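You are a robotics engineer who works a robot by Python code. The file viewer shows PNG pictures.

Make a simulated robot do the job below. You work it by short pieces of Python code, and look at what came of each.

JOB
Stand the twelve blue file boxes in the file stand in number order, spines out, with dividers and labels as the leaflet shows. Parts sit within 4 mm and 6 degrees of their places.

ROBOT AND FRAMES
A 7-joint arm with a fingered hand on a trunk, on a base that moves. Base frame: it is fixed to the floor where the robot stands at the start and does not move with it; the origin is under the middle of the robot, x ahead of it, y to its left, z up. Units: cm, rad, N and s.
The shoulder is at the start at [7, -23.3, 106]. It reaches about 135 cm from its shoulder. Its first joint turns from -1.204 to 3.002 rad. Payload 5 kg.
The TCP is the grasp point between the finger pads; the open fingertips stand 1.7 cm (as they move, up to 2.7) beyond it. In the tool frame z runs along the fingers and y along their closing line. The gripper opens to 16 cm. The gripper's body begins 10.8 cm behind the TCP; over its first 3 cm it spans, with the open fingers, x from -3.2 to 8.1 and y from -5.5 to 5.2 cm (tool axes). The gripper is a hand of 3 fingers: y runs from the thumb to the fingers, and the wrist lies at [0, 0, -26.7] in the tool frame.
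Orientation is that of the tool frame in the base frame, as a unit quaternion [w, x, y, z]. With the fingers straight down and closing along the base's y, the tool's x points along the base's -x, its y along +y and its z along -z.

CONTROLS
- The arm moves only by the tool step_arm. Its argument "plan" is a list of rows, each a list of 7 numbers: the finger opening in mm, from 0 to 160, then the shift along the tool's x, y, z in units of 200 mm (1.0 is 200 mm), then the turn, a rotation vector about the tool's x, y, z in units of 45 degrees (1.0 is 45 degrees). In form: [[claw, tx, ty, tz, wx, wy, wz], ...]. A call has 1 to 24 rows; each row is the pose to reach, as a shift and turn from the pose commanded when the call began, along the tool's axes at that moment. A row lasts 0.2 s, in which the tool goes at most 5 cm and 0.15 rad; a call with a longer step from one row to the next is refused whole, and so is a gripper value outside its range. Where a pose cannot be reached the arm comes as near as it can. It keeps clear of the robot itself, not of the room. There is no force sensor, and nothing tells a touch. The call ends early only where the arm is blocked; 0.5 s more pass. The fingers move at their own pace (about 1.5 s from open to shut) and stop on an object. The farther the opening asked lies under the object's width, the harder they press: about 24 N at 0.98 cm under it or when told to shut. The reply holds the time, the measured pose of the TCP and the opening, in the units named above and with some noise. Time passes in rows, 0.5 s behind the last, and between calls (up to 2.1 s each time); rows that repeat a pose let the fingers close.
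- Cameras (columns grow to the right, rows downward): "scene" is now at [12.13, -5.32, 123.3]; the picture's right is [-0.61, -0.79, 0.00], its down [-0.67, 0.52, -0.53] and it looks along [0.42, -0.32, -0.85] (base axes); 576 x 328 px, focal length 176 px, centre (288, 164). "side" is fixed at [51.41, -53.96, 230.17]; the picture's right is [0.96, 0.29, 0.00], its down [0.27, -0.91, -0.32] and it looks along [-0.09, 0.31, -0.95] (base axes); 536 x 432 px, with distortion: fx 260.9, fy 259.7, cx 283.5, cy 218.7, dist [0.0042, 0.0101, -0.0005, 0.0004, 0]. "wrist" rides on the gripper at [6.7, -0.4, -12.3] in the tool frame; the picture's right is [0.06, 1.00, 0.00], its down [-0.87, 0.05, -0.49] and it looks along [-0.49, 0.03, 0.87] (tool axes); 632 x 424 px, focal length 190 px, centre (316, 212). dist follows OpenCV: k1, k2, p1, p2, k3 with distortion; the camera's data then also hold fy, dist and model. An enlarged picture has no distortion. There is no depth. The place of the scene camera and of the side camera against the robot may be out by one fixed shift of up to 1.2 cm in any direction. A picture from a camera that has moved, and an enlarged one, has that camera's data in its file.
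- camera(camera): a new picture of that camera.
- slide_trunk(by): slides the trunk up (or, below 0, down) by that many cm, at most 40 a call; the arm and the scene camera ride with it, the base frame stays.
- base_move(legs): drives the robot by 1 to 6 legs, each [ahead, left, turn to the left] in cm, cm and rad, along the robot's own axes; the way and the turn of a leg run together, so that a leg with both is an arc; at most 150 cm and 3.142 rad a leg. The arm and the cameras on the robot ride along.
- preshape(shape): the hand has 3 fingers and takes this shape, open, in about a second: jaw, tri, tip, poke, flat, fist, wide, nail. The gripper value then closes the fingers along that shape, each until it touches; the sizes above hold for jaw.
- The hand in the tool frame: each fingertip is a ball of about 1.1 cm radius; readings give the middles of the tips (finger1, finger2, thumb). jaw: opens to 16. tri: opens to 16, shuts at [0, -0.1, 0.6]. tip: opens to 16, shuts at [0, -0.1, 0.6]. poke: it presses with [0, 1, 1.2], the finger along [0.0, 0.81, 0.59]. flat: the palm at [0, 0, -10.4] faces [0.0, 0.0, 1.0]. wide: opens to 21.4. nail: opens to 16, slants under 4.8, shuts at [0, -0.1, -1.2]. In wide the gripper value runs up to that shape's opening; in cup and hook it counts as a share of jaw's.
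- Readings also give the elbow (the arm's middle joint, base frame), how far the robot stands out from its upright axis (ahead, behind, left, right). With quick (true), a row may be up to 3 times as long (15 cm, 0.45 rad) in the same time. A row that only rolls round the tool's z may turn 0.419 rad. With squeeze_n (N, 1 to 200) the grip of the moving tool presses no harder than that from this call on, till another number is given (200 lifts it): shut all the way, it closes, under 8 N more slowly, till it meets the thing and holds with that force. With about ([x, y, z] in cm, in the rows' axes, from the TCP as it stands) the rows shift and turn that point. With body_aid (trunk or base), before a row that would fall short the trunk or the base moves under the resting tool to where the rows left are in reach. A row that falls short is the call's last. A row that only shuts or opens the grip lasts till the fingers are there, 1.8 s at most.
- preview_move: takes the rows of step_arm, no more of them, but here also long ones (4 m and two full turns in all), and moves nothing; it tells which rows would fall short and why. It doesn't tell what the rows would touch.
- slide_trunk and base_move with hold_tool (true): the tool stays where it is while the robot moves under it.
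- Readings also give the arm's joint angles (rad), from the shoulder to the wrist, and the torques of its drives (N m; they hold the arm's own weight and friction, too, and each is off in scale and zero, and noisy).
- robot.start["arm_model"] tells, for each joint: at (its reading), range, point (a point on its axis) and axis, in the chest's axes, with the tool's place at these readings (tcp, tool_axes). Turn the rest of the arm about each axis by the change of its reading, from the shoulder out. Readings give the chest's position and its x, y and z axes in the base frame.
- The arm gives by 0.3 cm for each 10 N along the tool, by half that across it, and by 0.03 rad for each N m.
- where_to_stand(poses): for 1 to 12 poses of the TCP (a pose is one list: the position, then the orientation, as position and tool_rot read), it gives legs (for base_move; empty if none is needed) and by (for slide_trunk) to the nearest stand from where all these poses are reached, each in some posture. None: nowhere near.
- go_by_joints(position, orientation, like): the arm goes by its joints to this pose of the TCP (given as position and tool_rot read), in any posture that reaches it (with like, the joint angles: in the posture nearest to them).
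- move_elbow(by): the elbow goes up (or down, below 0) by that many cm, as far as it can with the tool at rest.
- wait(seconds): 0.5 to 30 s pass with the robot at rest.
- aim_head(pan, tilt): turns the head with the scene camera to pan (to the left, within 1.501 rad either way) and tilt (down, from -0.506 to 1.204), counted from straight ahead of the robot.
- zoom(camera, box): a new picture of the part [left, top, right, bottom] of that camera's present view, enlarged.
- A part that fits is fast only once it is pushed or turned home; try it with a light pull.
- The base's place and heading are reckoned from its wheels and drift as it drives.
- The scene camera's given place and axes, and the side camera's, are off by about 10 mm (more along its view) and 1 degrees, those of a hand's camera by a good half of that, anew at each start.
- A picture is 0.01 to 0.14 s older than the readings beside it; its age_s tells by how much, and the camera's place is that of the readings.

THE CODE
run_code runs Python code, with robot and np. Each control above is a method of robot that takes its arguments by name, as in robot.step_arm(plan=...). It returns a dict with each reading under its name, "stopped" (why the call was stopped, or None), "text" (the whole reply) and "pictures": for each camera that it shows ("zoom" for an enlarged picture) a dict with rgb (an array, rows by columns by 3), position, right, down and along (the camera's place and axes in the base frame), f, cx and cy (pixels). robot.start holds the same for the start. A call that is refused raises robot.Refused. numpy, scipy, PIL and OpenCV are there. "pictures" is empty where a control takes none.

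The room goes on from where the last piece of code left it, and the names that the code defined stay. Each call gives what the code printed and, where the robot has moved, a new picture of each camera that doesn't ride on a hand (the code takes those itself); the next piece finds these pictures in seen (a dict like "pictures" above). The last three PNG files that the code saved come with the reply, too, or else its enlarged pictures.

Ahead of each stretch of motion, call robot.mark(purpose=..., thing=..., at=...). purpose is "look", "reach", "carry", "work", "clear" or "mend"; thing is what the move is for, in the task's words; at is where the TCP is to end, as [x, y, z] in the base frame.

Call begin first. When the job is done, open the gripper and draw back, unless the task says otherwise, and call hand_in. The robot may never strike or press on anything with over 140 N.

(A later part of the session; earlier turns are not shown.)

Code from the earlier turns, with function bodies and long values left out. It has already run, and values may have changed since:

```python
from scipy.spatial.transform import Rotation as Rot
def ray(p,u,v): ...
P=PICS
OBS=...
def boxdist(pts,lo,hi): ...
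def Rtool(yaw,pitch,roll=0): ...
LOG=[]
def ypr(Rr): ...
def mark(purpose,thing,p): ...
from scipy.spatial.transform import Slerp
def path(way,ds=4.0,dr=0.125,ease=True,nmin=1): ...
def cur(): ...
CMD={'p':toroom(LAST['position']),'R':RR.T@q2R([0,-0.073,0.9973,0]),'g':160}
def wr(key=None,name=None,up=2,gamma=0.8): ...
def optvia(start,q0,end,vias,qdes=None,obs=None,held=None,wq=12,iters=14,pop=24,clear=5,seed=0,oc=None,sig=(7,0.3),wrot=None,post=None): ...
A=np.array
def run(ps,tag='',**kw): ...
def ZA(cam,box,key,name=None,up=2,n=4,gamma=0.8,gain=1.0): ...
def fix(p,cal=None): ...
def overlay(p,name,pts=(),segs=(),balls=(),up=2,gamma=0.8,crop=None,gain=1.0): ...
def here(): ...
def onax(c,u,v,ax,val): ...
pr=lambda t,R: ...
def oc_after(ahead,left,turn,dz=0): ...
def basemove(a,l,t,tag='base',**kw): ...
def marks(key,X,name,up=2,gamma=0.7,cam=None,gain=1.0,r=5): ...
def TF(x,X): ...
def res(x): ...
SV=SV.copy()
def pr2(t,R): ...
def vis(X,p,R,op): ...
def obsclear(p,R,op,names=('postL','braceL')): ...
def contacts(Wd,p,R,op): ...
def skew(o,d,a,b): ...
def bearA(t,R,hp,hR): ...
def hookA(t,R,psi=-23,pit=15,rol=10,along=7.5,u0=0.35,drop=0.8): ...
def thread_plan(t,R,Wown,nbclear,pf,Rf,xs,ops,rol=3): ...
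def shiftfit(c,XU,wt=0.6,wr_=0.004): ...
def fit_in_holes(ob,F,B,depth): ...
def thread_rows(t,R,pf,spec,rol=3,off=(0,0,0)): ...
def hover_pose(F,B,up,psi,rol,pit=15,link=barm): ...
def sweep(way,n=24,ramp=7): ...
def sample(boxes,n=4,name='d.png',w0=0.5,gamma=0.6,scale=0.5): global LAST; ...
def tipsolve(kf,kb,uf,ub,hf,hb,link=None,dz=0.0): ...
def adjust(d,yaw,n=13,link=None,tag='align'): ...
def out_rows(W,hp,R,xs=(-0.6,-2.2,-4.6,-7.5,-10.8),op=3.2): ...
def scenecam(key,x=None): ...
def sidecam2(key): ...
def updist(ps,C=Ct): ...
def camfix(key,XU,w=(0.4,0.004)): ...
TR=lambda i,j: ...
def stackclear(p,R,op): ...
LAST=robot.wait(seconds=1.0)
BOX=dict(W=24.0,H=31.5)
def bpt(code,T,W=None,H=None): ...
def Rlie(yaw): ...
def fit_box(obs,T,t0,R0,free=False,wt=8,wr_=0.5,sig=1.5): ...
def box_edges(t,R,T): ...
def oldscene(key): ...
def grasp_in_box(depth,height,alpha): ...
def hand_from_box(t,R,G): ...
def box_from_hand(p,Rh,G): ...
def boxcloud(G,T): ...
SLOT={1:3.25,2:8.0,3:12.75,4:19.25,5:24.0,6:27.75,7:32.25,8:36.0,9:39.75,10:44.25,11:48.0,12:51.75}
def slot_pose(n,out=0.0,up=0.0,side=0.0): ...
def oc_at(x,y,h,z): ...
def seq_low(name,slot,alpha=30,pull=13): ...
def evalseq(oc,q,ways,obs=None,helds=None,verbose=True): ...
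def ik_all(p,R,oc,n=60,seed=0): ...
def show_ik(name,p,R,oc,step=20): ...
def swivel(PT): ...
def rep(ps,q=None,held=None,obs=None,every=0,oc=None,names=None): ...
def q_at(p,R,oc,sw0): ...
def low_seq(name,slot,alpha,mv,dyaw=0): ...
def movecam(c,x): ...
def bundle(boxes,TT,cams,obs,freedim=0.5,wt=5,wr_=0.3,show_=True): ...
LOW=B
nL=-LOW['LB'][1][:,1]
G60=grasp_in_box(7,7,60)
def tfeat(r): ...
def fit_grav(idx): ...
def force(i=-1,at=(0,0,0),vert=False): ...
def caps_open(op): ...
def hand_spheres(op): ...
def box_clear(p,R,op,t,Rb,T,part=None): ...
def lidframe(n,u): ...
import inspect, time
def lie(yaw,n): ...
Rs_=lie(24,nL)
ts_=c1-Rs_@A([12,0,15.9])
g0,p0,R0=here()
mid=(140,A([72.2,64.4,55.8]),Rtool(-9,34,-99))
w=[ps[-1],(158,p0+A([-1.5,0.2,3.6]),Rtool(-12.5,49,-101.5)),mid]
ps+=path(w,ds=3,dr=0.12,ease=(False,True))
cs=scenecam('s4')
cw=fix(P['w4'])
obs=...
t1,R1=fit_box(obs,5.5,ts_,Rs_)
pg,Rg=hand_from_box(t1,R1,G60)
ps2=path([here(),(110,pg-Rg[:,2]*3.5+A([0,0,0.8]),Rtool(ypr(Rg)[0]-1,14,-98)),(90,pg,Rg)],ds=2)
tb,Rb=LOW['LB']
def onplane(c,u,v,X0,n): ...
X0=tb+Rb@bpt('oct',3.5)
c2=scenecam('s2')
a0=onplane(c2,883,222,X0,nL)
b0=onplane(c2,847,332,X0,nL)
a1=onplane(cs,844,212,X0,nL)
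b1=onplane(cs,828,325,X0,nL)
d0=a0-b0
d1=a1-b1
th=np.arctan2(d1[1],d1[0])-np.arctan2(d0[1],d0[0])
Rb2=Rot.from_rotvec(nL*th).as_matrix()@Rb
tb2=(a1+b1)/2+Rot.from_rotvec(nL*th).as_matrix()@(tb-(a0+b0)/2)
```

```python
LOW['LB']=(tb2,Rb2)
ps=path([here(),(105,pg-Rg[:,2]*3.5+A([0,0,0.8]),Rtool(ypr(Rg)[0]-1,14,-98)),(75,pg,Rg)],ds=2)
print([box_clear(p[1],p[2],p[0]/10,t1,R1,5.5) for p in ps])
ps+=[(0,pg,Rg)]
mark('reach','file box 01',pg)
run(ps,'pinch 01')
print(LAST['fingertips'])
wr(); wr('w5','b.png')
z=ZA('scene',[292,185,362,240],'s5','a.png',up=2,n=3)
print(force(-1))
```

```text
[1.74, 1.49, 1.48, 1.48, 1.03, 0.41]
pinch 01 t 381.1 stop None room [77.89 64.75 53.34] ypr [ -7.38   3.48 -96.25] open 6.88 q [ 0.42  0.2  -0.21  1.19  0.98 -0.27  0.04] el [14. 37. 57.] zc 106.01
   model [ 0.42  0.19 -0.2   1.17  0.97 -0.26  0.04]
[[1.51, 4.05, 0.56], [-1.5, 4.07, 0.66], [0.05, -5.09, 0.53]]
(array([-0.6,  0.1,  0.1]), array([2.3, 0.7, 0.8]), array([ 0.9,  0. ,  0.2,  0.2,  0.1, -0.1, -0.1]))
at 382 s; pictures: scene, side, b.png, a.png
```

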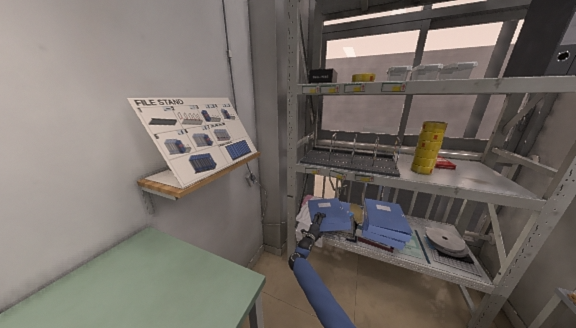

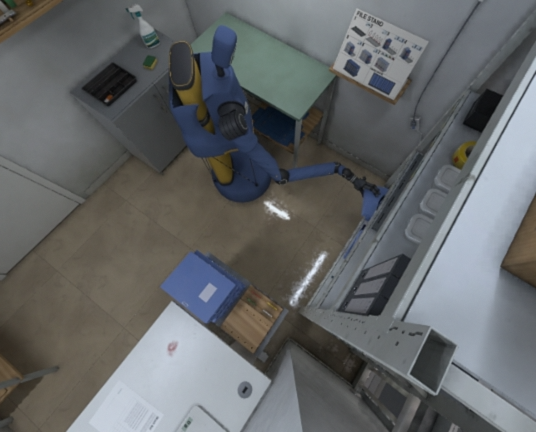

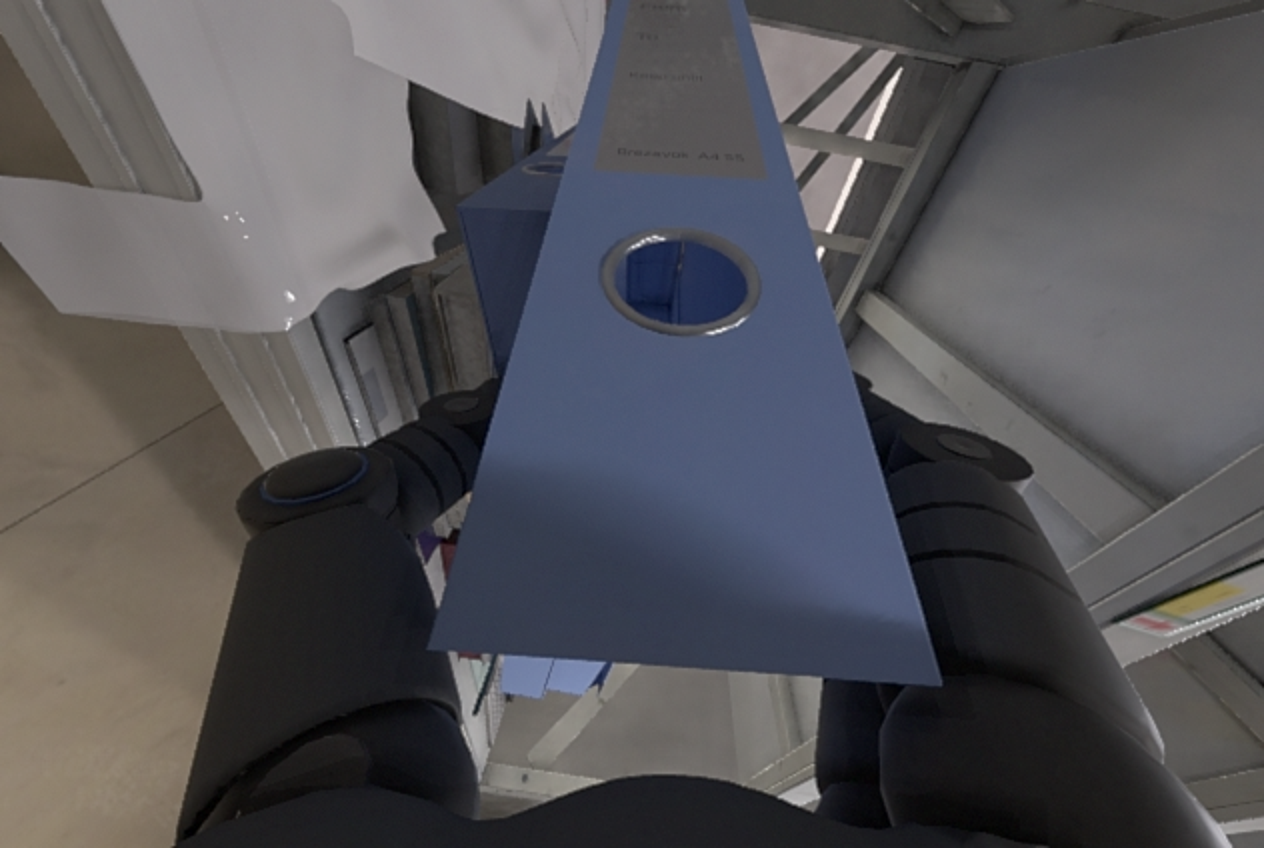

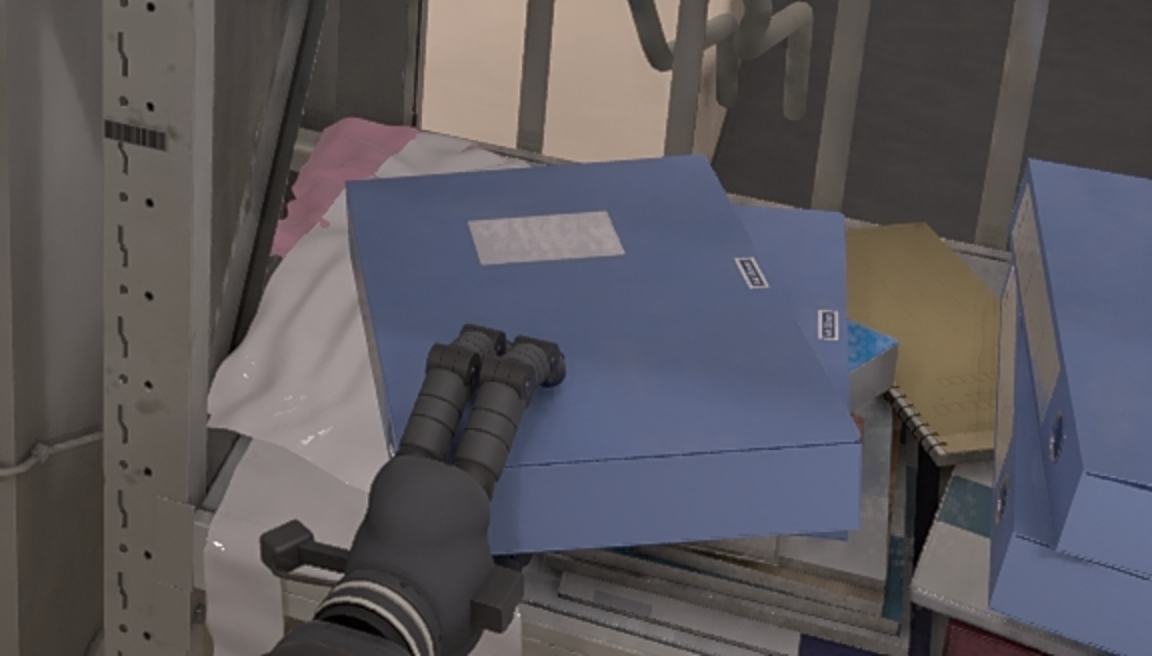

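```python
r=robot.camera(camera='wrist'); print({k:r[k] for k in r if k not in('pictures','text')})
cs=scenecam('s5'); cw=fix(P['w5'])
obs=[(cs,'sct',346,182),(cs,'oct',707,155),(cs,'ocd',859,442),(cs,'obd',859,528),(cw,'scd',941,685),(cw,'sbd',430,650)]
t2,R2=fit_box(obs,5.5,t1,R1)
hp,hR=cur(); print('G',(hp-t2)@R2, ypr(R2.T@hR))
for c in ('scd','sbd','ocd','obd'): print(c,(t2+R2@bpt(c,5.5)-hp)@hR)
```

```text
{'stopped': None, 'taken': ''}
t [68.38 68.48 53.88] len yaw 23.1 len slope -5.0 width slope 4.0 dims [ 0. -0. -0.] res 3.0
G [7.16 0.41 7.3 ] [  2.43 -59.52  -2.35]
scd [ 2.45  2.96 -9.99]
sbd [ 2.48 -2.54 -9.87]
ocd [-18.24   3.13   2.17]
obd [-18.21  -2.37   2.29]
at 384 s; pictures: none, as the robot has not moved
```

```python
r=robot.wait(seconds=0.5); print(r['fingertips'], r['text'][:600])
ZA('wrist',[100,150,300,424],'z1','b.png',up=2,n=3,gamma=0.6,gain=1.3)
ZA('scene',[310,222,335,246],'z2','a.png',up=2,n=3,gamma=0.6)
```

```text
[[1.51, 4.05, 0.56], [-1.5, 4.07, 0.66], [0.05, -5.09, 0.53]] time_s: 386.7
position: [94.09, 37.51, 53.34]
tool_rot: [0.6, 0.593, 0.422, 0.332]
opening: 6.88
shape: jaw
fingertips: [[1.51, 4.05, 0.56], [-1.5, 4.07, 0.66], [0.05, -5.09, 0.53]]
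joint angles: [0.419, 0.195, -0.209, 1.187, 0.983, -0.274, 0.033]
joint torques: [30.92, 13.21, 1.94, 13.49, 0.9, 1.29, -0.25]
elbow: [24.91, 30.94, 56.8]
trunk travel left (down, up): [-45.0, 49.0]
robot x, y, heading: [-19.21, 46.92, 0.446]
stands out: [101.9, 28.0, 28.0, 60.5]
chest position: [-18.61, 46.98, 106.01]
chest axes: [[0.9024, 0.4309, -0.0041], [-0.4309, 0.9024, 0.0034], [0.0051, -0.0013, 1.0]]
head p
at 388 s; pictures: scene, side, b.png, a.png
```

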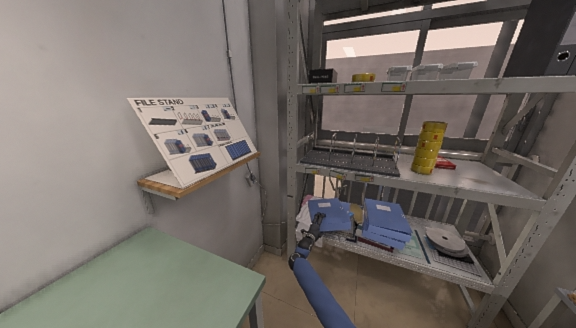

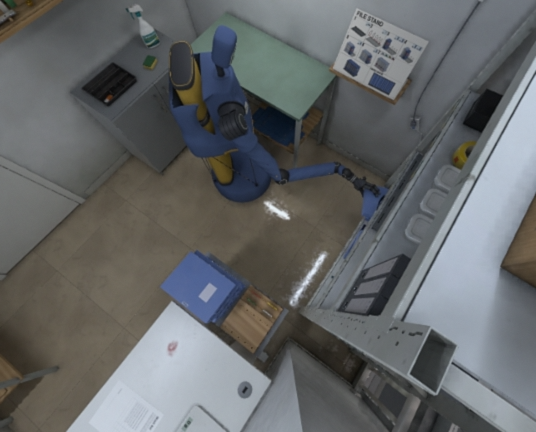

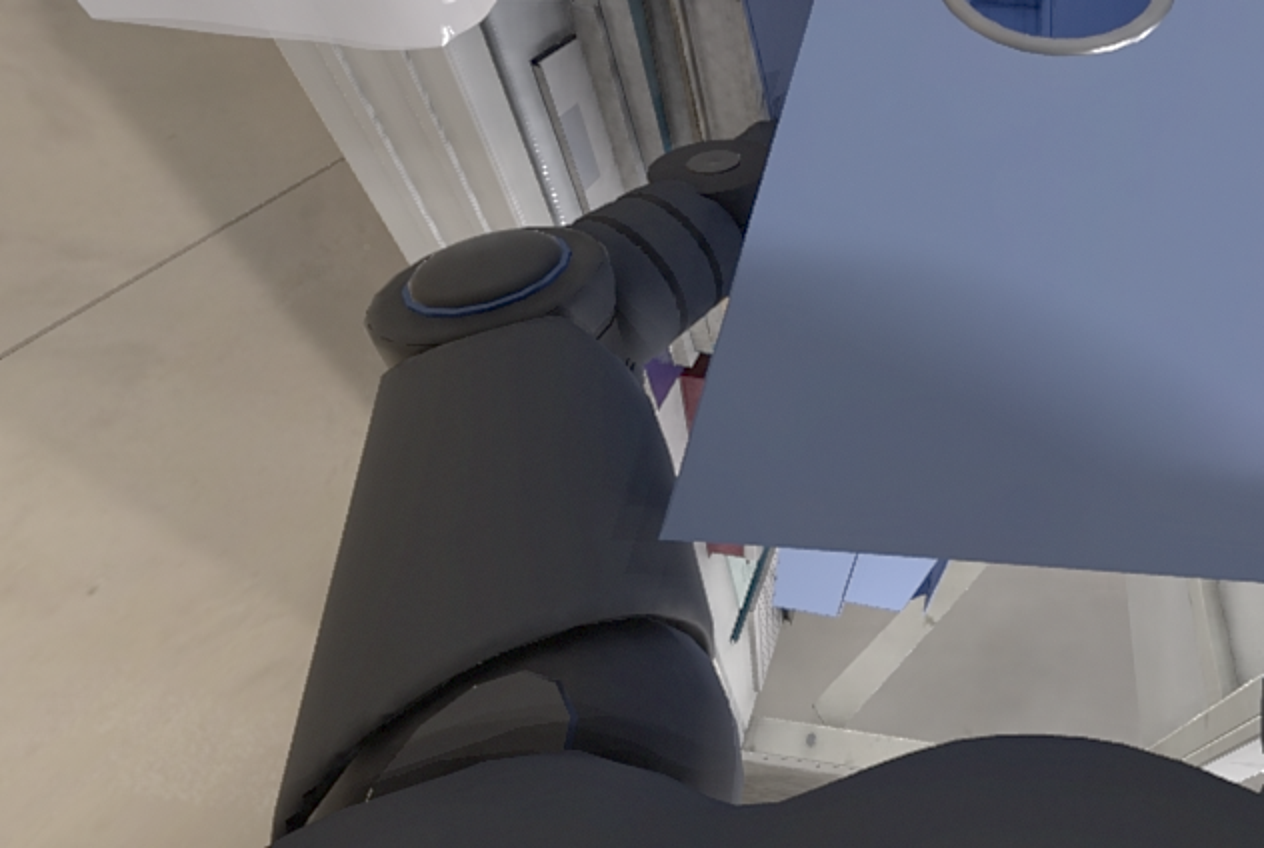

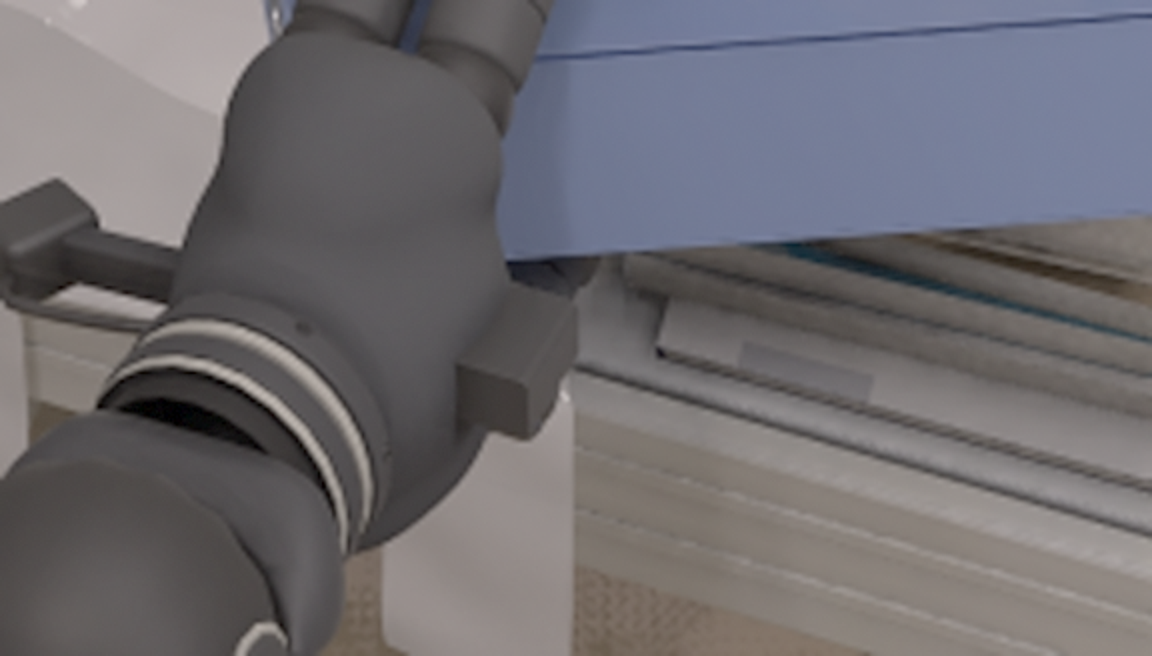

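```python
def tl(c,u,v,x):
    o,d=ray(c,u/2,v/2); o=(o-c['hp'])@c['hR']; d=d@c['hR']; return (o+d*(x-o[0])/d[0]).round(2)
cz=fix(P['z1'])
print('thumb now',[tl(cz,u,v,0)[1:] for u,v in [(728,297),(690,330),(650,365),(640,385),(675,470),(700,580),(715,650),(740,740),(745,790)]])
c4=fix(P['w4']); print('thumb 143',[tl(c4,u,v,0)[1:] for u,v in [(463,400),(440,460),(410,530),(430,590),(450,680),(462,740),(478,800)]])
print('finger1 143',[tl(c4,u,v,1.5)[1:] for u,v in [(830,380),(870,440),(905,500),(900,600),(890,700),(885,800)]])
print('finger2 143',[tl(c4,u,v,-1.5)[1:] for u,v in [(806,450),(835,515),(865,570),(840,640),(825,720),(820,790)]])
```

```text
thumb now [array([-4.5 , -4.49]), array([-4.78, -5.31]), array([-5.03, -6.06]), array([-4.99, -6.43]), array([-3.93, -7.69]), array([-3.13, -8.9 ]), array([-2.74, -9.51]), array([ -2.27, -10.15]), array([ -2.12, -10.45])]
thumb 143 [array([-6.75,  0.75]), array([-5.88, -3.16]), array([-5.34, -5.89]), array([-4.18, -7.4 ]), array([-3.13, -8.98]), array([-2.64, -9.75]), array([ -2.2 , -10.36])]
finger1 143 [array([7.04, 1.11]), array([ 6.16, -3.27]), array([ 5.54, -5.81]), array([ 3.88, -8.31]), array([ 2.87, -9.75]), array([  2.26, -10.68])]
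finger2 143 [array([6.89, 0.88]), array([ 6.29, -2.98]), array([ 6.12, -5.12]), array([ 4.48, -7.12]), array([ 3.45, -8.68]), array([ 2.92, -9.68])]
at 388 s; pictures: none, as the robot has not moved
```

```python
cw=fix(P['w5']); Xb=tb2+Rb2@bpt('sbd',3.5)
E=[onplane(cw,u,v,Xb,nL) for u,v in [(459,207),(480,300),(497,378)]]; print(np.round(E,2), Xb)
hp,hR=cur(); print('thumb tip',hp+hR@A([0.05,-5.09,0.53]))
print([((e-hp)@hR).round(2) for e in E])
overlay(cw,'b.png',segs=box_edges(tb2,Rb2,3.5),balls=[(hp+hR@A([0.05,-5.09,0.53]),1.1)])
ZA('wrist',[190,50,330,230],'z1','a.png',up=2,n=3,gamma=0.6,gain=1.3)
for r_ in LOG[-4:]: print(r_[0], r_[1].get('fingertips'), r_[1].get('opening'))
```

```text
[[80.   70.28 46.31]
 [80.19 67.25 46.67]
 [80.34 63.88 47.08]] [79.49 71.62 46.18]
thumb tip [78.05 64.22 48.25]
[array([ 6.48, -6.26,  1.81]), array([ 3.47, -6.19,  2.36]), array([ 0.12, -6.12,  2.92])]
pad drag [[1.47, 9.36, 0.47], [-1.4, 9.3, 0.48], [-0.08, -9.24, 0.48]] 15.96
pad drag [[1.49, 8.61, 0.9], [-1.54, 8.87, 0.69], [-0.08, -9.24, 0.48]] 15.95
ease off [[1.51, 7.95, 0.76], [-1.53, 7.88, 0.84], [0.02, -8.02, 0.63]] 14.35
pinch 01 [[1.51, 4.05, 0.56], [-1.5, 4.07, 0.66], [0.05, -5.09, 0.53]] 6.88
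at 390 s; pictures: b.png, a.png
```

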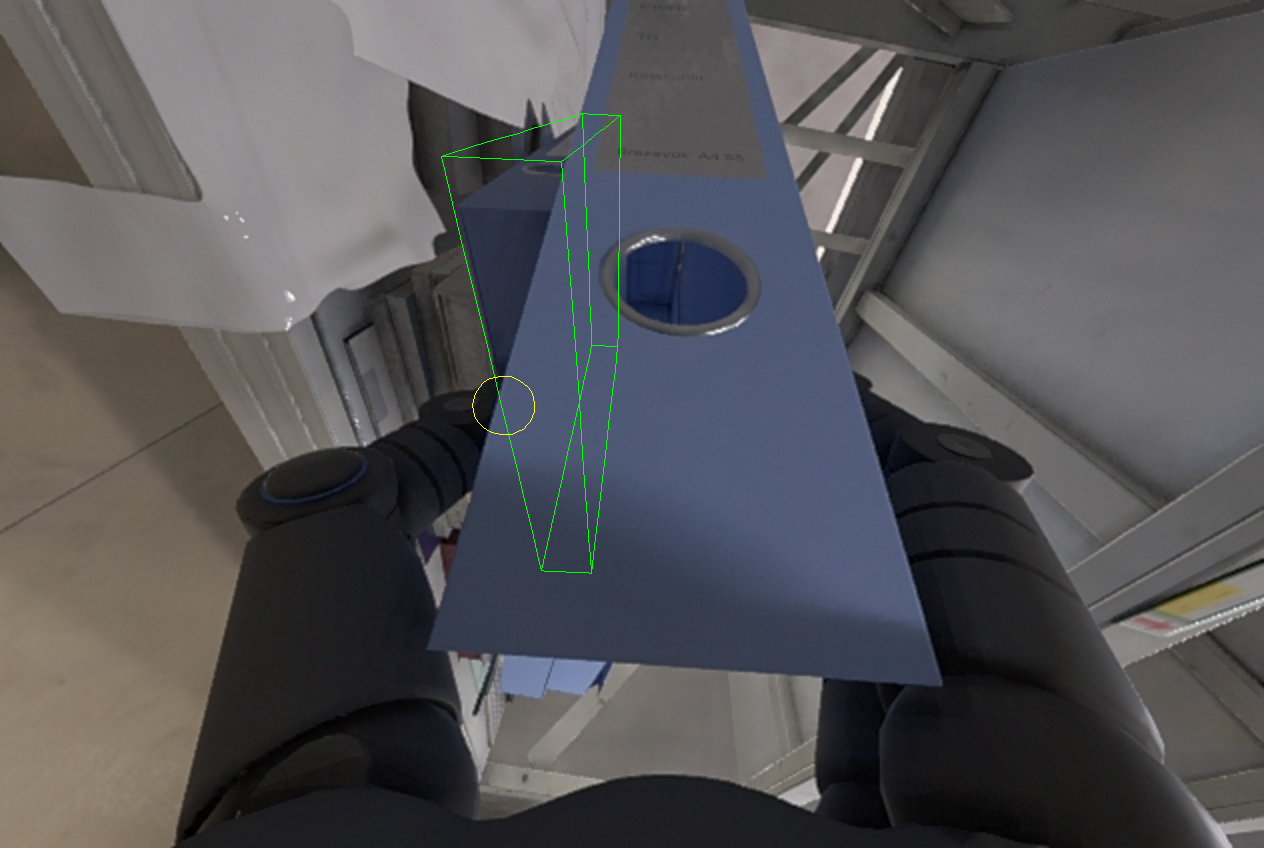

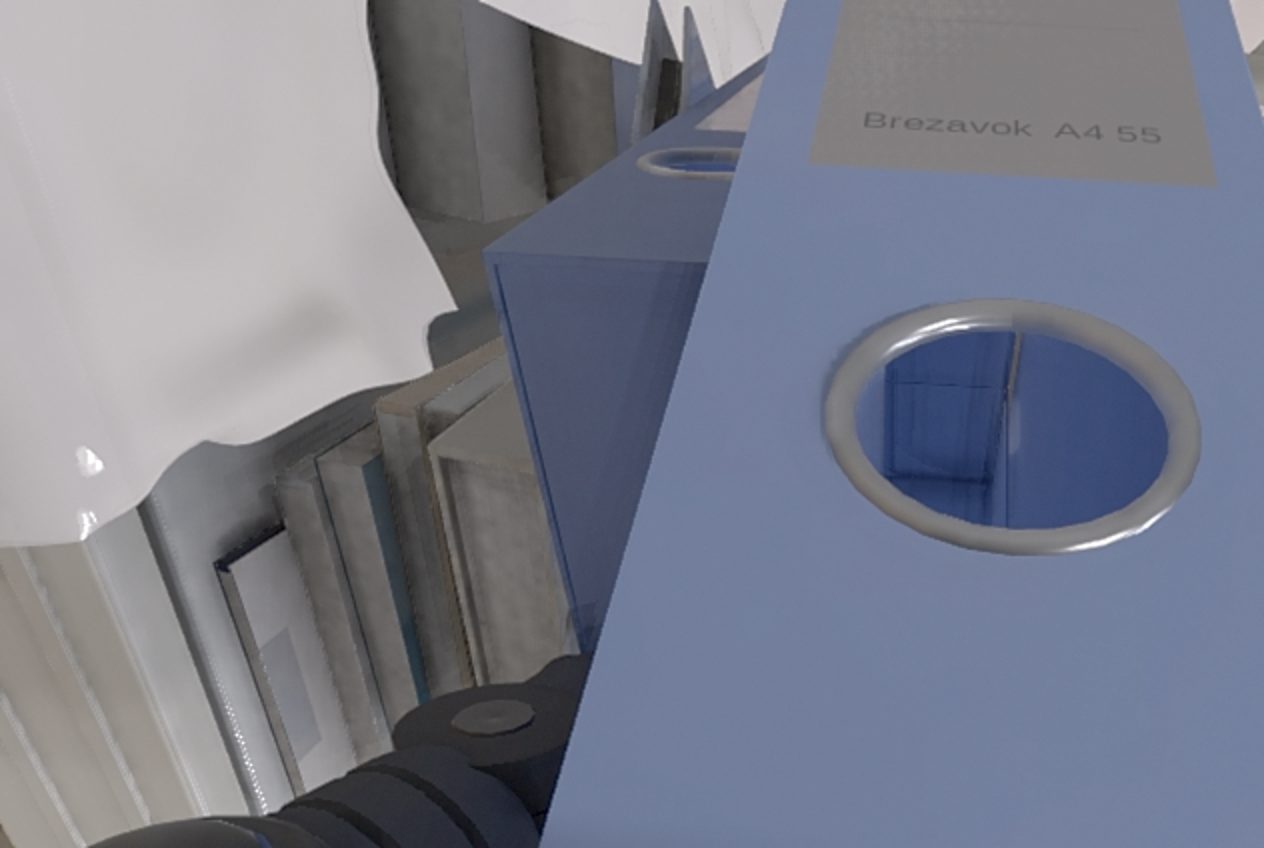

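```python
print(OBS)
print(SV, np.degrees(SV[3]), SLOT)
def hand_obs(p,R,op,names,obs=None):
    obs=obs or OBS; X,rr=hand_spheres(op); X=p+X@R.T
    return {n:round(float((boxdist(X,*obs[n])-rr).min()),1) for n in names}
```

```text
{'cart': ([5, -67, 0], [72, -35, 57.5]), 'stack': ([8, -64, 57], [43, -37, 86]), 'rack': ([44, -66, 57], [68, -37, 61.6]), 'desk': ([-70, -160, 0], [82, -68, 79]), 'pillar': ([83, -120, 0], [150, -52, 300]), 'postR': ([79, -39, 0], [86, -30, 220]), 'postL': ([80.4, 85.4, 0], [85, 93, 220]), 'mid': ([80.3, -35, 84], [125, 88, 91.9]), 'up': ([80, -35, 133], [125, 88, 140]), 'low': ([80, -35, 35], [125, 88, 41]), 'tape': ([92, 6, 91], [104, 18, 120]), 'green': ([-112, 64.7, 80], [8, 126, 87.2]), 'wallL': ([-200, 116, 0], [200, 150, 300]), 'ledge': ([8, 93, 98], [60, 125, 106]), 'leaf1': ([8, 99, 105], [56, 125, 120]), 'leaf2': ([8, 104, 118], [56, 125, 150]), 'braceL': ([84, 85.9, 99], [128, 89, 102.2]), 'd3': ([90.6, 51.2, 91], [106.4, 52.4, 108.2]), 'd5': ([90.8, 27.3, 91], [106.6, 28.6, 108.2]), 'd1': ([90.4, 80.7, 91], [106.2, 82.3, 108.2]), 'd2': ([90.6, 64.8, 91], [106.4, 66.4, 108.2]), 'd4': ([90.8, 39.3, 91], [106.6, 40.6, 108.2]), 'lowL': ([79, 46, 41], [116, 80, 60]), 'lowR': ([81, 11, 41], [116, 40, 59]), 'gleg': ([3, 66.5, 0], [8.3, 72.2, 84]), 'gshelf': ([-112, 66, 0], [8.3, 126, 30])}
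[ 90.28  81.75  92.02   0.02  15.99  30.02  42.    54.01  15.    -6.41   7.96  22.99  36.    47.99   7.06  -7.83   1.36 -55.54  19.66   1.75   2.41] 1.1810056322207467 {1: 3.25, 2: 8.0, 3: 12.75, 4: 19.25, 5: 24.0, 6: 27.75, 7: 32.25, 8: 36.0, 9: 39.75, 10: 44.25, 11: 48.0, 12: 51.75}
at 390 s; pictures: none, as the robot has not moved
```

```python
OBS['mid']=([80.3,-35,84],[125,88,90.4]); OBS['tray']=([82.9,26,90.3],[112,83.3,92.05])
def caps_open(op):
    s=op/2+1.1; C=[]
    dip=np.interp(op,[3,8.4,16],[4.3,6.4,9.3]); pip=np.interp(op,[3,8.4,16],[5.5,7.0,8.6]); dz=np.interp(op,[3,8.4,16],[-1.7,-1.9,-2.1]); pz=np.interp(op,[3,8.4,16],[-5.5,-5.8,-6.3])
    for x in (1.5,-1.5):
        J=A([[x,s,0.6],[x,dip,dz],[x,pip,pz],[x,3.6,-11]]); C+=[(J[0],J[1],1.1),(J[1],J[2],1.3),(J[2],J[3],1.4)]
    J=A([[0,-s-0.1,0.5],[0,-dip+0.1,dz-0.4],[0,-pip-0.4,pz],[0,-3.6,-11]]); C+=[(J[0],J[1],1.15),(J[1],J[2],1.4),(J[2],J[3],1.9)]
    return C
print('now',box_clear(*cur(),7.8,t2,R2,5.5,part=slice(30,45)))
for dep,hei,al in [(7,7,60),(6.5,5.8,60),(6,6,60),(7,5.5,60),(6,6,50)]:
    G=grasp_in_box(dep,hei,al)
    print(dep,hei,al,'thumb/box',box_clear(G[0],G[1],7.8,np.zeros(3),np.eye(3),5.5,part=slice(40,45)))
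    for out in (14,13,12,11):
        p_,R_=hand_from_box(*slot_pose(1,out=out,up=0.0),G); print('   ',out,p_.round(1),hand_obs(p_,R_,7.2,['mid','tray','postL','d1']))
```

```text
now 0.37
7 7 60 thumb/box 0.34
    14 [79.4 78.4 99. ] {'mid': 2.1, 'tray': 3.7, 'postL': 1.2, 'd1': 9.8}
    13 [80.4 78.4 99. ] {'mid': 1.3, 'tray': 2.8, 'postL': 0.4, 'd1': 8.8}
    12 [81.4 78.4 99. ] {'mid': 0.4, 'tray': 1.8, 'postL': -0.3, 'd1': 7.8}
    11 [82.4 78.4 99. ] {'mid': -0.4, 'tray': 0.9, 'postL': -0.8, 'd1': 6.8}
6.5 5.8 60 thumb/box 1.14
    14 [78.9 78.4 97.8] {'mid': 1.9, 'tray': 3.5, 'postL': 1.5, 'd1': 10.3}
    13 [79.9 78.4 97.8] {'mid': 1.1, 'tray': 2.6, 'postL': 0.8, 'd1': 9.3}
    12 [80.9 78.4 97.8] {'mid': 0.2, 'tray': 1.7, 'postL': 0.0, 'd1': 8.3}
    11 [81.9 78.4 97.8] {'mid': -0.6, 'tray': 0.9, 'postL': -0.5, 'd1': 7.3}
6 6 60 thumb/box 1.05
    14 [78.4 78.4 98. ] {'mid': 2.5, 'tray': 4.0, 'postL': 1.8, 'd1': 10.8}
    13 [79.4 78.4 98. ] {'mid': 1.6, 'tray': 3.2, 'postL': 1.2, 'd1': 9.8}
    12 [80.4 78.4 98. ] {'mid': 0.8, 'tray': 2.3, 'postL': 0.4, 'd1': 8.8}
    11 [81.4 78.4 98. ] {'mid': -0.1, 'tray': 1.4, 'postL': -0.3, 'd1': 7.8}
7 5.5 60 thumb/box 1.3
    14 [79.4 78.4 97.5] {'mid': 1.4, 'tray': 2.9, 'postL': 1.2, 'd1': 9.8}
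    13 [80.4 78.4 97.5] {'mid': 0.6, 'tray': 2.0, 'postL': 0.4, 'd1': 8.8}
    12 [81.4 78.4 97.5] {'mid': -0.3, 'tray': 1.2, 'postL': -0.3, 'd1': 7.8}
    11 [82.4 78.4 97.5] {'mid': -1.1, 'tray': 0.3, 'postL': -0.8, 'd1': 6.8}
6 6 50 thumb/box 0.37
    14 [78.4 78.4 98. ] {'mid': 3.5, 'tray': 4.4, 'postL': 1.7, 'd1': 10.7}
    13 [79.4 78.4 98. ] {'mid': 2.6, 'tray': 3.7, 'postL': 1.2, 'd1': 9.7}
    12 [80.4 78.4 98. ] {'mid': 1.9, 'tray': 2.9, 'postL': 0.6, 'd1': 8.7}
    11 [81.4 78.4 98. ] {'mid': 1.1, 'tray': 2.1, 'postL': -0.1, 'd1': 7.7}
at 390 s; pictures: none, as the robot has not moved
```

```python
G1=grasp_in_box(6.6,5.8,60)
t2b=t2-A([0,0,0.25])
pg,Rg=hand_from_box(t2b,R1,G1); print(pg,ypr(Rg),CMD['p'])
g0,p0,R0=here()
ps=[(84,p0,R0),(84,(p0+pg)/2,Rg),(84,pg,Rg),(0,pg,Rg)]
mark('mend','file box 01',pg)
run(ps,'regrip 01')
print(LAST['fingertips'])
wr(); wr('w5','b.png')
z=ZA('scene',[292,185,362,240],'s5','a.png',up=2,n=3)
print(force(-1))
```

```text
[76.28 64.63 53.48] [ -7.41   3.14 -96.27] [77.7  64.87 53.29]
regrip 01 t 394.2 stop None room [76.42 64.62 53.39] ypr [ -7.47   3.08 -96.4 ] open 5.12 q [ 0.39  0.19 -0.21  1.23  1.   -0.27  0.02] el [13. 36. 57.] zc 106.01
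   model [ 0.4   0.19 -0.21  1.21  1.   -0.27  0.03]
[[1.47, 4.29, 0.56], [-1.55, 4.19, 0.57], [-0.05, -2.91, 0.38]]
(array([-0.2, -0.4, -0.8]), array([2.3, 0.7, 0.8]), array([ 1.9,  0.4, -1.4,  0.5, -0. ,  0.1,  0.1]))
at 394 s; pictures: scene, side, b.png, a.png
```

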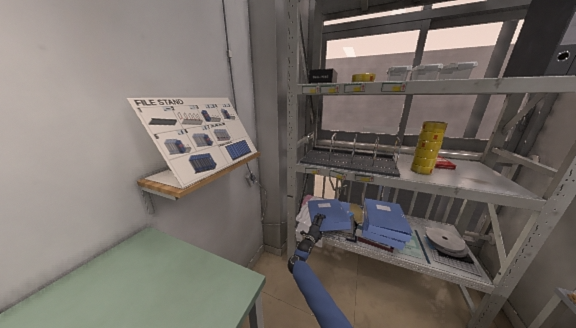

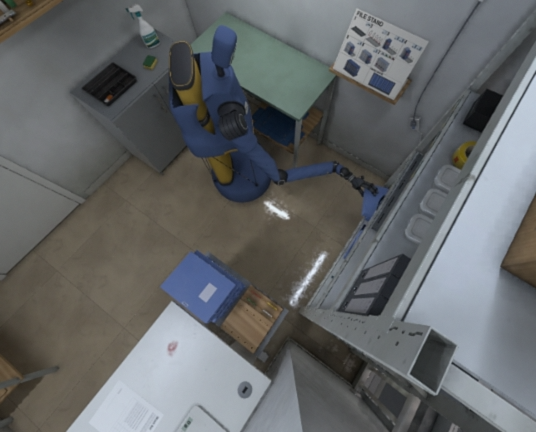

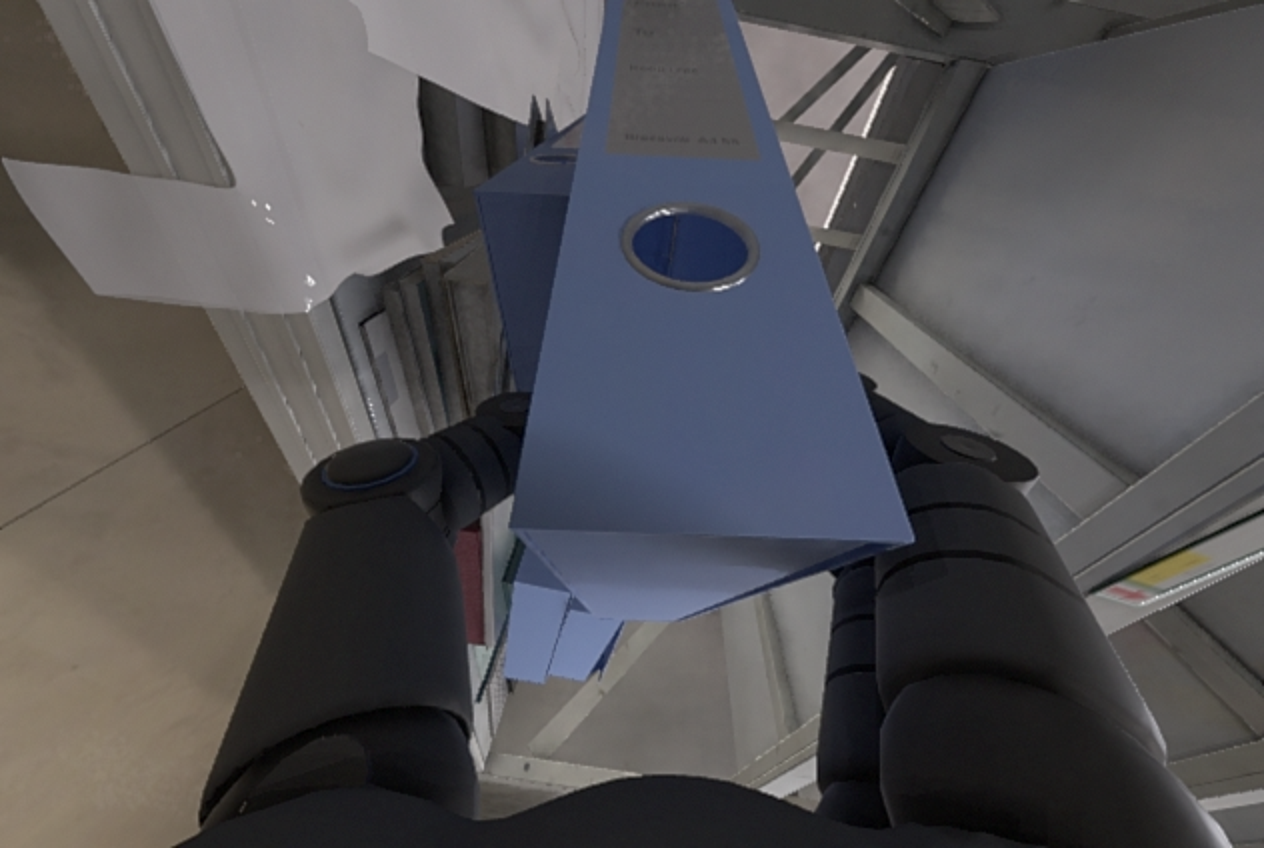

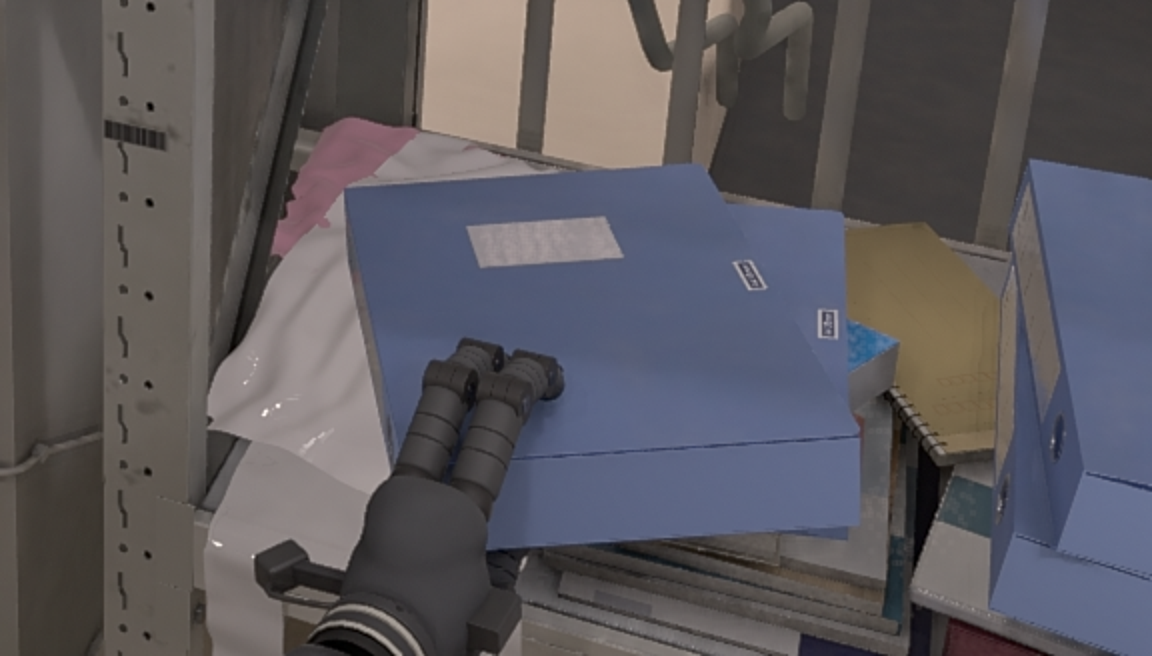

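```python
cs=scenecam('s5'); cw=fix(P['w5'])
obs=[(cs,'sct',345,188),(cs,'oct',704,163),(cs,'ocd',859,435),(cs,'obd',859,524),(cw,'scd',914,541),(cw,'sbd',510,528)]
t2,R2=fit_box(obs,5.5,t1,R1)
hp,hR=cur(); G=((hp-t2)@R2,R2.T@hR); print('G',G[0], ypr(G[1]))
held=boxcloud(G,5.5)
p1,R1_=hand_from_box(*slot_pose(1,out=28,up=2),G); p2,R2_=hand_from_box(*slot_pose(1,out=13,up=0.2),G)
g0,p0,R0=here()
Rm=Slerp([0,1],Rot.from_matrix([R0,R1_]))
print(p1,ypr(R1_))
w=[here(),(0,p0+A([-6,-1,3.5]),R0),(0,A([57,62,64]),Rm(0.25).as_matrix()),(0,A([58,70,84]),Rm(0.75).as_matrix()),(0,p1,R1_)]
O2={k:v for k,v in OBS.items() if k!='lowL'}
ps=path(w,ds=3.5,dr=0.12); rep(ps,held=held,obs=O2,every=2,names=['mid','postL','low','lowR','tray','d1'])
```

```text
t [68.29 68.64 54.22] len yaw 22.9 len slope -6.6 width slope 4.1 dims [0. 0. 0.] res 2.5
G [6.85 0.63 5.98] [ -1.07 -59.51   1.44]
[ 65.2   78.71 100.  ] [  0.12 -59.51   1.44]
rows 23 q [ 0.59  0.13 -0.18  1.37  0.74  0.64  1.42] sw 7 marg 0.40 j5 err 0.01 body 7.1 green 9.2 arm 9.2 gleg hand 0.0 mid [10, 42]
    {'mid': 0.0, 'postL': 4.1, 'low': 7.8, 'lowR': 7.9, 'tray': 0.3, 'd1': 8.1}
    [75. 64. 54.] [ -7.   3. -96.] [ 0.37  0.19 -0.22  1.27  1.01 -0.29 -0.  ] [12. 36. 56.] 12
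    [69. 63. 58.] [ -6.   2. -94.] [ 0.28  0.19 -0.24  1.47  1.07 -0.32 -0.07] [ 9. 33. 54.] 13
    [63. 63. 60.] [ -1.  -2. -86.] [ 0.16  0.21 -0.26  1.65  1.04 -0.27  0.03] [ 5. 27. 52.] 15
    [57. 62. 63.] [  4.  -8. -77.] [ 0.06  0.24 -0.29  1.79  1.01 -0.18  0.18] [ 2. 23. 51.] 17
    [57. 62. 67.] [  8. -15. -67.] [ 0.04  0.28 -0.28  1.82  0.94 -0.09  0.4 ] [ 3. 20. 52.] 20
    [57. 64. 71.] [ 11. -22. -58.] [ 0.06  0.3  -0.28  1.81  0.88  0.02  0.59] [ 4. 20. 52.] 21
    [57. 66. 76.] [ 13. -30. -49.] [ 0.11  0.3  -0.28  1.78  0.84  0.14  0.76] [ 6. 22. 53.] 21
    [58. 68. 81.] [ 13. -38. -39.] [ 0.18  0.28 -0.27  1.74  0.81  0.26  0.93] [ 8. 25. 53.] 19
    [58. 71. 86.] [ 12. -46. -28.] [ 0.26  0.24 -0.26  1.68  0.79  0.38  1.09] [10. 30. 54.] 17
    [61. 74. 92.] [  9. -52. -17.] [ 0.38  0.21 -0.24  1.58  0.77  0.47  1.22] [13. 35. 56.] 14
    [63. 77. 97.] [  4. -57.  -6.] [ 0.51  0.16 -0.21  1.46  0.75  0.57  1.34] [16. 42. 59.] 10
    [ 65.  79. 100.] [  0. -60.   1.] [ 0.59  0.13 -0.18  1.37  0.74  0.64  1.42] [18. 46. 62.] 7
at 394 s; pictures: none, as the robot has not moved
```

```python
def lever(ps,G):
    out=[]
    for g,p,R_ in ps:
        tt,Rb=box_from_hand(p,R_,G); r=tt+Rb@A([12,0,15.9])-p; out.append(abs(np.cross(r,[0,0,-1.])@Rb[:,1]))
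    return A(out)
def boxcloud(G,T):
    X=A([[x,y,z] for x in np.linspace(0,BOX['W'],5) for y in (-T/2,T/2) for z in np.linspace(0,BOX['H'],7) if x in (0,BOX['W']) or z in (0,BOX['H'])]); return (X-G[0])@G[1]
held=boxcloud(G,5.5)
p1,R1_=hand_from_box(*slot_pose(1,out=31,up=2.5),G)
O2={k:v for k,v in OBS.items() if k not in('lowL',)}
st=[here(),(0,p0+A([-7,-1,4.5]),R0)]
t0=time.time()
V,c=optvia(st,LAST['joint angles'],[(0,p1,R1_)],[(0,A([53,62,63]),Rm(0.35).as_matrix()),(0,A([54,70,82]),Rm(0.85).as_matrix())],obs=O2,held=held,clear=3.5,post=lambda ps,Qs:1.5*max(0,lever(ps,G).max()-6.5),iters=12)
print(c,time.time()-t0,[(v[1].round(0),ypr(v[2]).round(0)) for v in V])
w=st+V+[(0,p1,R1_)]
ps=path(w,ds=3.5,dr=0.12); rep(ps,held=held,obs=O2,every=2,names=['mid','postL','low','lowR','tray','d1']); print(lever(ps,G).round(1))
```

```text
21.75026061500521 6.793237686157227 [(array([61., 59., 57.]), array([ -3., -14., -62.])), (array([50., 70., 70.]), array([ 10., -50., -35.]))]
rows 27 q [ 0.56  0.14 -0.23  1.44  0.78  0.6   1.4 ] sw 10 marg 0.37 j5 err 0.01 body 6.1 green 7.8 arm 7.8 gleg hand 3.3 mid [24, 41]
    {'mid': 3.3, 'postL': 4.4, 'low': 8.0, 'lowR': 7.9, 'tray': 4.3, 'd1': 11.1}
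    [75. 65. 55.] [ -7.   3. -96.] [ 0.38  0.19 -0.22  1.27  1.01 -0.29 -0.01] [12. 36. 56.] 12
    [69. 64. 58.] [ -7.   3. -96.] [ 0.3   0.19 -0.24  1.47  1.09 -0.34 -0.12] [ 9. 33. 54.] 12
    [66. 62. 58.] [ -5.  -3. -84.] [ 0.2   0.2  -0.24  1.53  1.05 -0.22  0.12] [ 6. 29. 53.] 14
    [63. 60. 57.] [ -3.  -9. -72.] [ 0.13  0.2  -0.23  1.55  1.02 -0.07  0.37] [ 3. 26. 52.] 15
    [61. 59. 57.] [ -2. -15. -61.] [ 0.09  0.19 -0.22  1.54  1.02  0.09  0.6 ] [ 1. 25. 51.] 14
    [57. 61. 59.] [  3. -24. -54.] [ 0.06  0.2  -0.26  1.53  1.    0.27  0.78] [ 0. 24. 51.] 15
    [53. 64. 63.] [  7. -34. -47.] [ 0.07  0.18 -0.29  1.53  1.    0.45  0.9 ] [ 0. 25. 51.] 15
    [51. 68. 67.] [ 10. -44. -40.] [ 0.11  0.17 -0.32  1.51  0.99  0.61  1.02] [ 1. 27. 51.] 13
    [50. 71. 73.] [ 10. -51. -32.] [ 0.18  0.16 -0.32  1.5   0.97  0.7   1.13] [ 3. 30. 52.] 12
    [52. 73. 79.] [  8. -54. -24.] [ 0.24  0.15 -0.32  1.53  0.93  0.68  1.18] [ 6. 33. 53.] 12
    [54. 75. 85.] [  6. -56. -16.] [ 0.32  0.15 -0.31  1.53  0.89  0.65  1.23] [ 9. 36. 54.] 12
    [56. 77. 91.] [  4. -57.  -9.] [ 0.41  0.14 -0.28  1.52  0.85  0.62  1.29] [12. 39. 56.] 11
    [60. 78. 97.] [  2. -59.  -2.] [ 0.5   0.14 -0.25  1.48  0.81  0.6   1.36] [15. 42. 59.] 10
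    [ 62.  79. 100.] [  0. -60.   1.] [ 0.56  0.14 -0.23  1.44  0.78  0.6   1.4 ] [17. 44. 61.] 9
[1.3 1.3 1.2 0.1 1.  2.1 3.2 4.2 5.  5.4 5.7 5.9 5.9 5.9 5.7 5.5 5.5 5.5 5.6 5.6 5.5 5.5 5.4 5.4 5.3 5.2 5.2]
at 394 s; pictures: none, as the robot has not moved
```

```python
def dense_box(T,n=(7,9)):
    return A([[x,y,z] for x in np.linspace(0,BOX['W'],n[0]) for y in (-T/2,T/2) for z in np.linspace(0,BOX['H'],n[1])])
def box_vs_box(ps,G,T,tb,Rb,Tb,ajar=0):
    X=(dense_box(T)-G[0])@G[1]
    return A([boxdist((p+X@R_.T-tb)@Rb,[0,-Tb/2-ajar,0],[BOX['W'],Tb/2,BOX['H']]).min() for g,p,R_ in ps])
print(box_vs_box(ps,G,5.5,tb2,Rb2,3.5,2).round(1))
Rl=Rtool(-7.4,-3,-95)
ps=path([here(),(0,p0+A([-1.2,0,2.5]),Rtool(-7.4,1,-96)),(0,p0+A([-7,-1,5]),Rl)],ds=2.0)
rep(ps,held=held,obs=O2); print(box_vs_box(ps,G,5.5,tb2,Rb2,3.5,0).round(1))
mark('carry','file box 01',p2)
run(ps,'lift 01')
print(LAST['fingertips'])
wr(); wr('w6','b.png')
z=ZA('scene',[282,180,362,243],'s6','a.png',up=2,n=3)
print(force(-1,vert=True))
```

```text
[ 0.   0.7  1.9  1.6  1.1  0.6  1.   1.8  2.7  4.5  7.2 10.5 13.4 15.6 16.8 17.6 19.1 21.  23.2 25.6 28.3 31.1 34.  36.7 39.5 41.8 43. ]
rows 6 q [ 0.3   0.19 -0.26  1.42  1.1  -0.22 -0.06] sw 14 marg 0.37 j5 err 0.00 body 7.1 green 14.1 arm 14.1 gleg hand 7.1 postL [4, 13]
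[1.2 3.1 4.3 5.4 5.7 5.8]
lift 01 t 395.9 stop None room [69.33 63.6  58.51] ypr [ -7.74  -2.55 -95.24] open 5.12 q [ 0.3   0.19 -0.27  1.44  1.11 -0.23 -0.07] el [10. 33. 54.] zc 105.99
   model [ 0.3   0.19 -0.26  1.42  1.1  -0.22 -0.06]
[[1.47, 4.29, 0.56], [-1.55, 4.19, 0.57], [-0.05, -2.91, 0.38]]
(array([-2.9]), array([0.7]), array([ 5.1,  0.1, -0.5,  0.3,  0.1,  0.7, -0.1]))
at 396 s; pictures: scene, side, b.png, a.png
```

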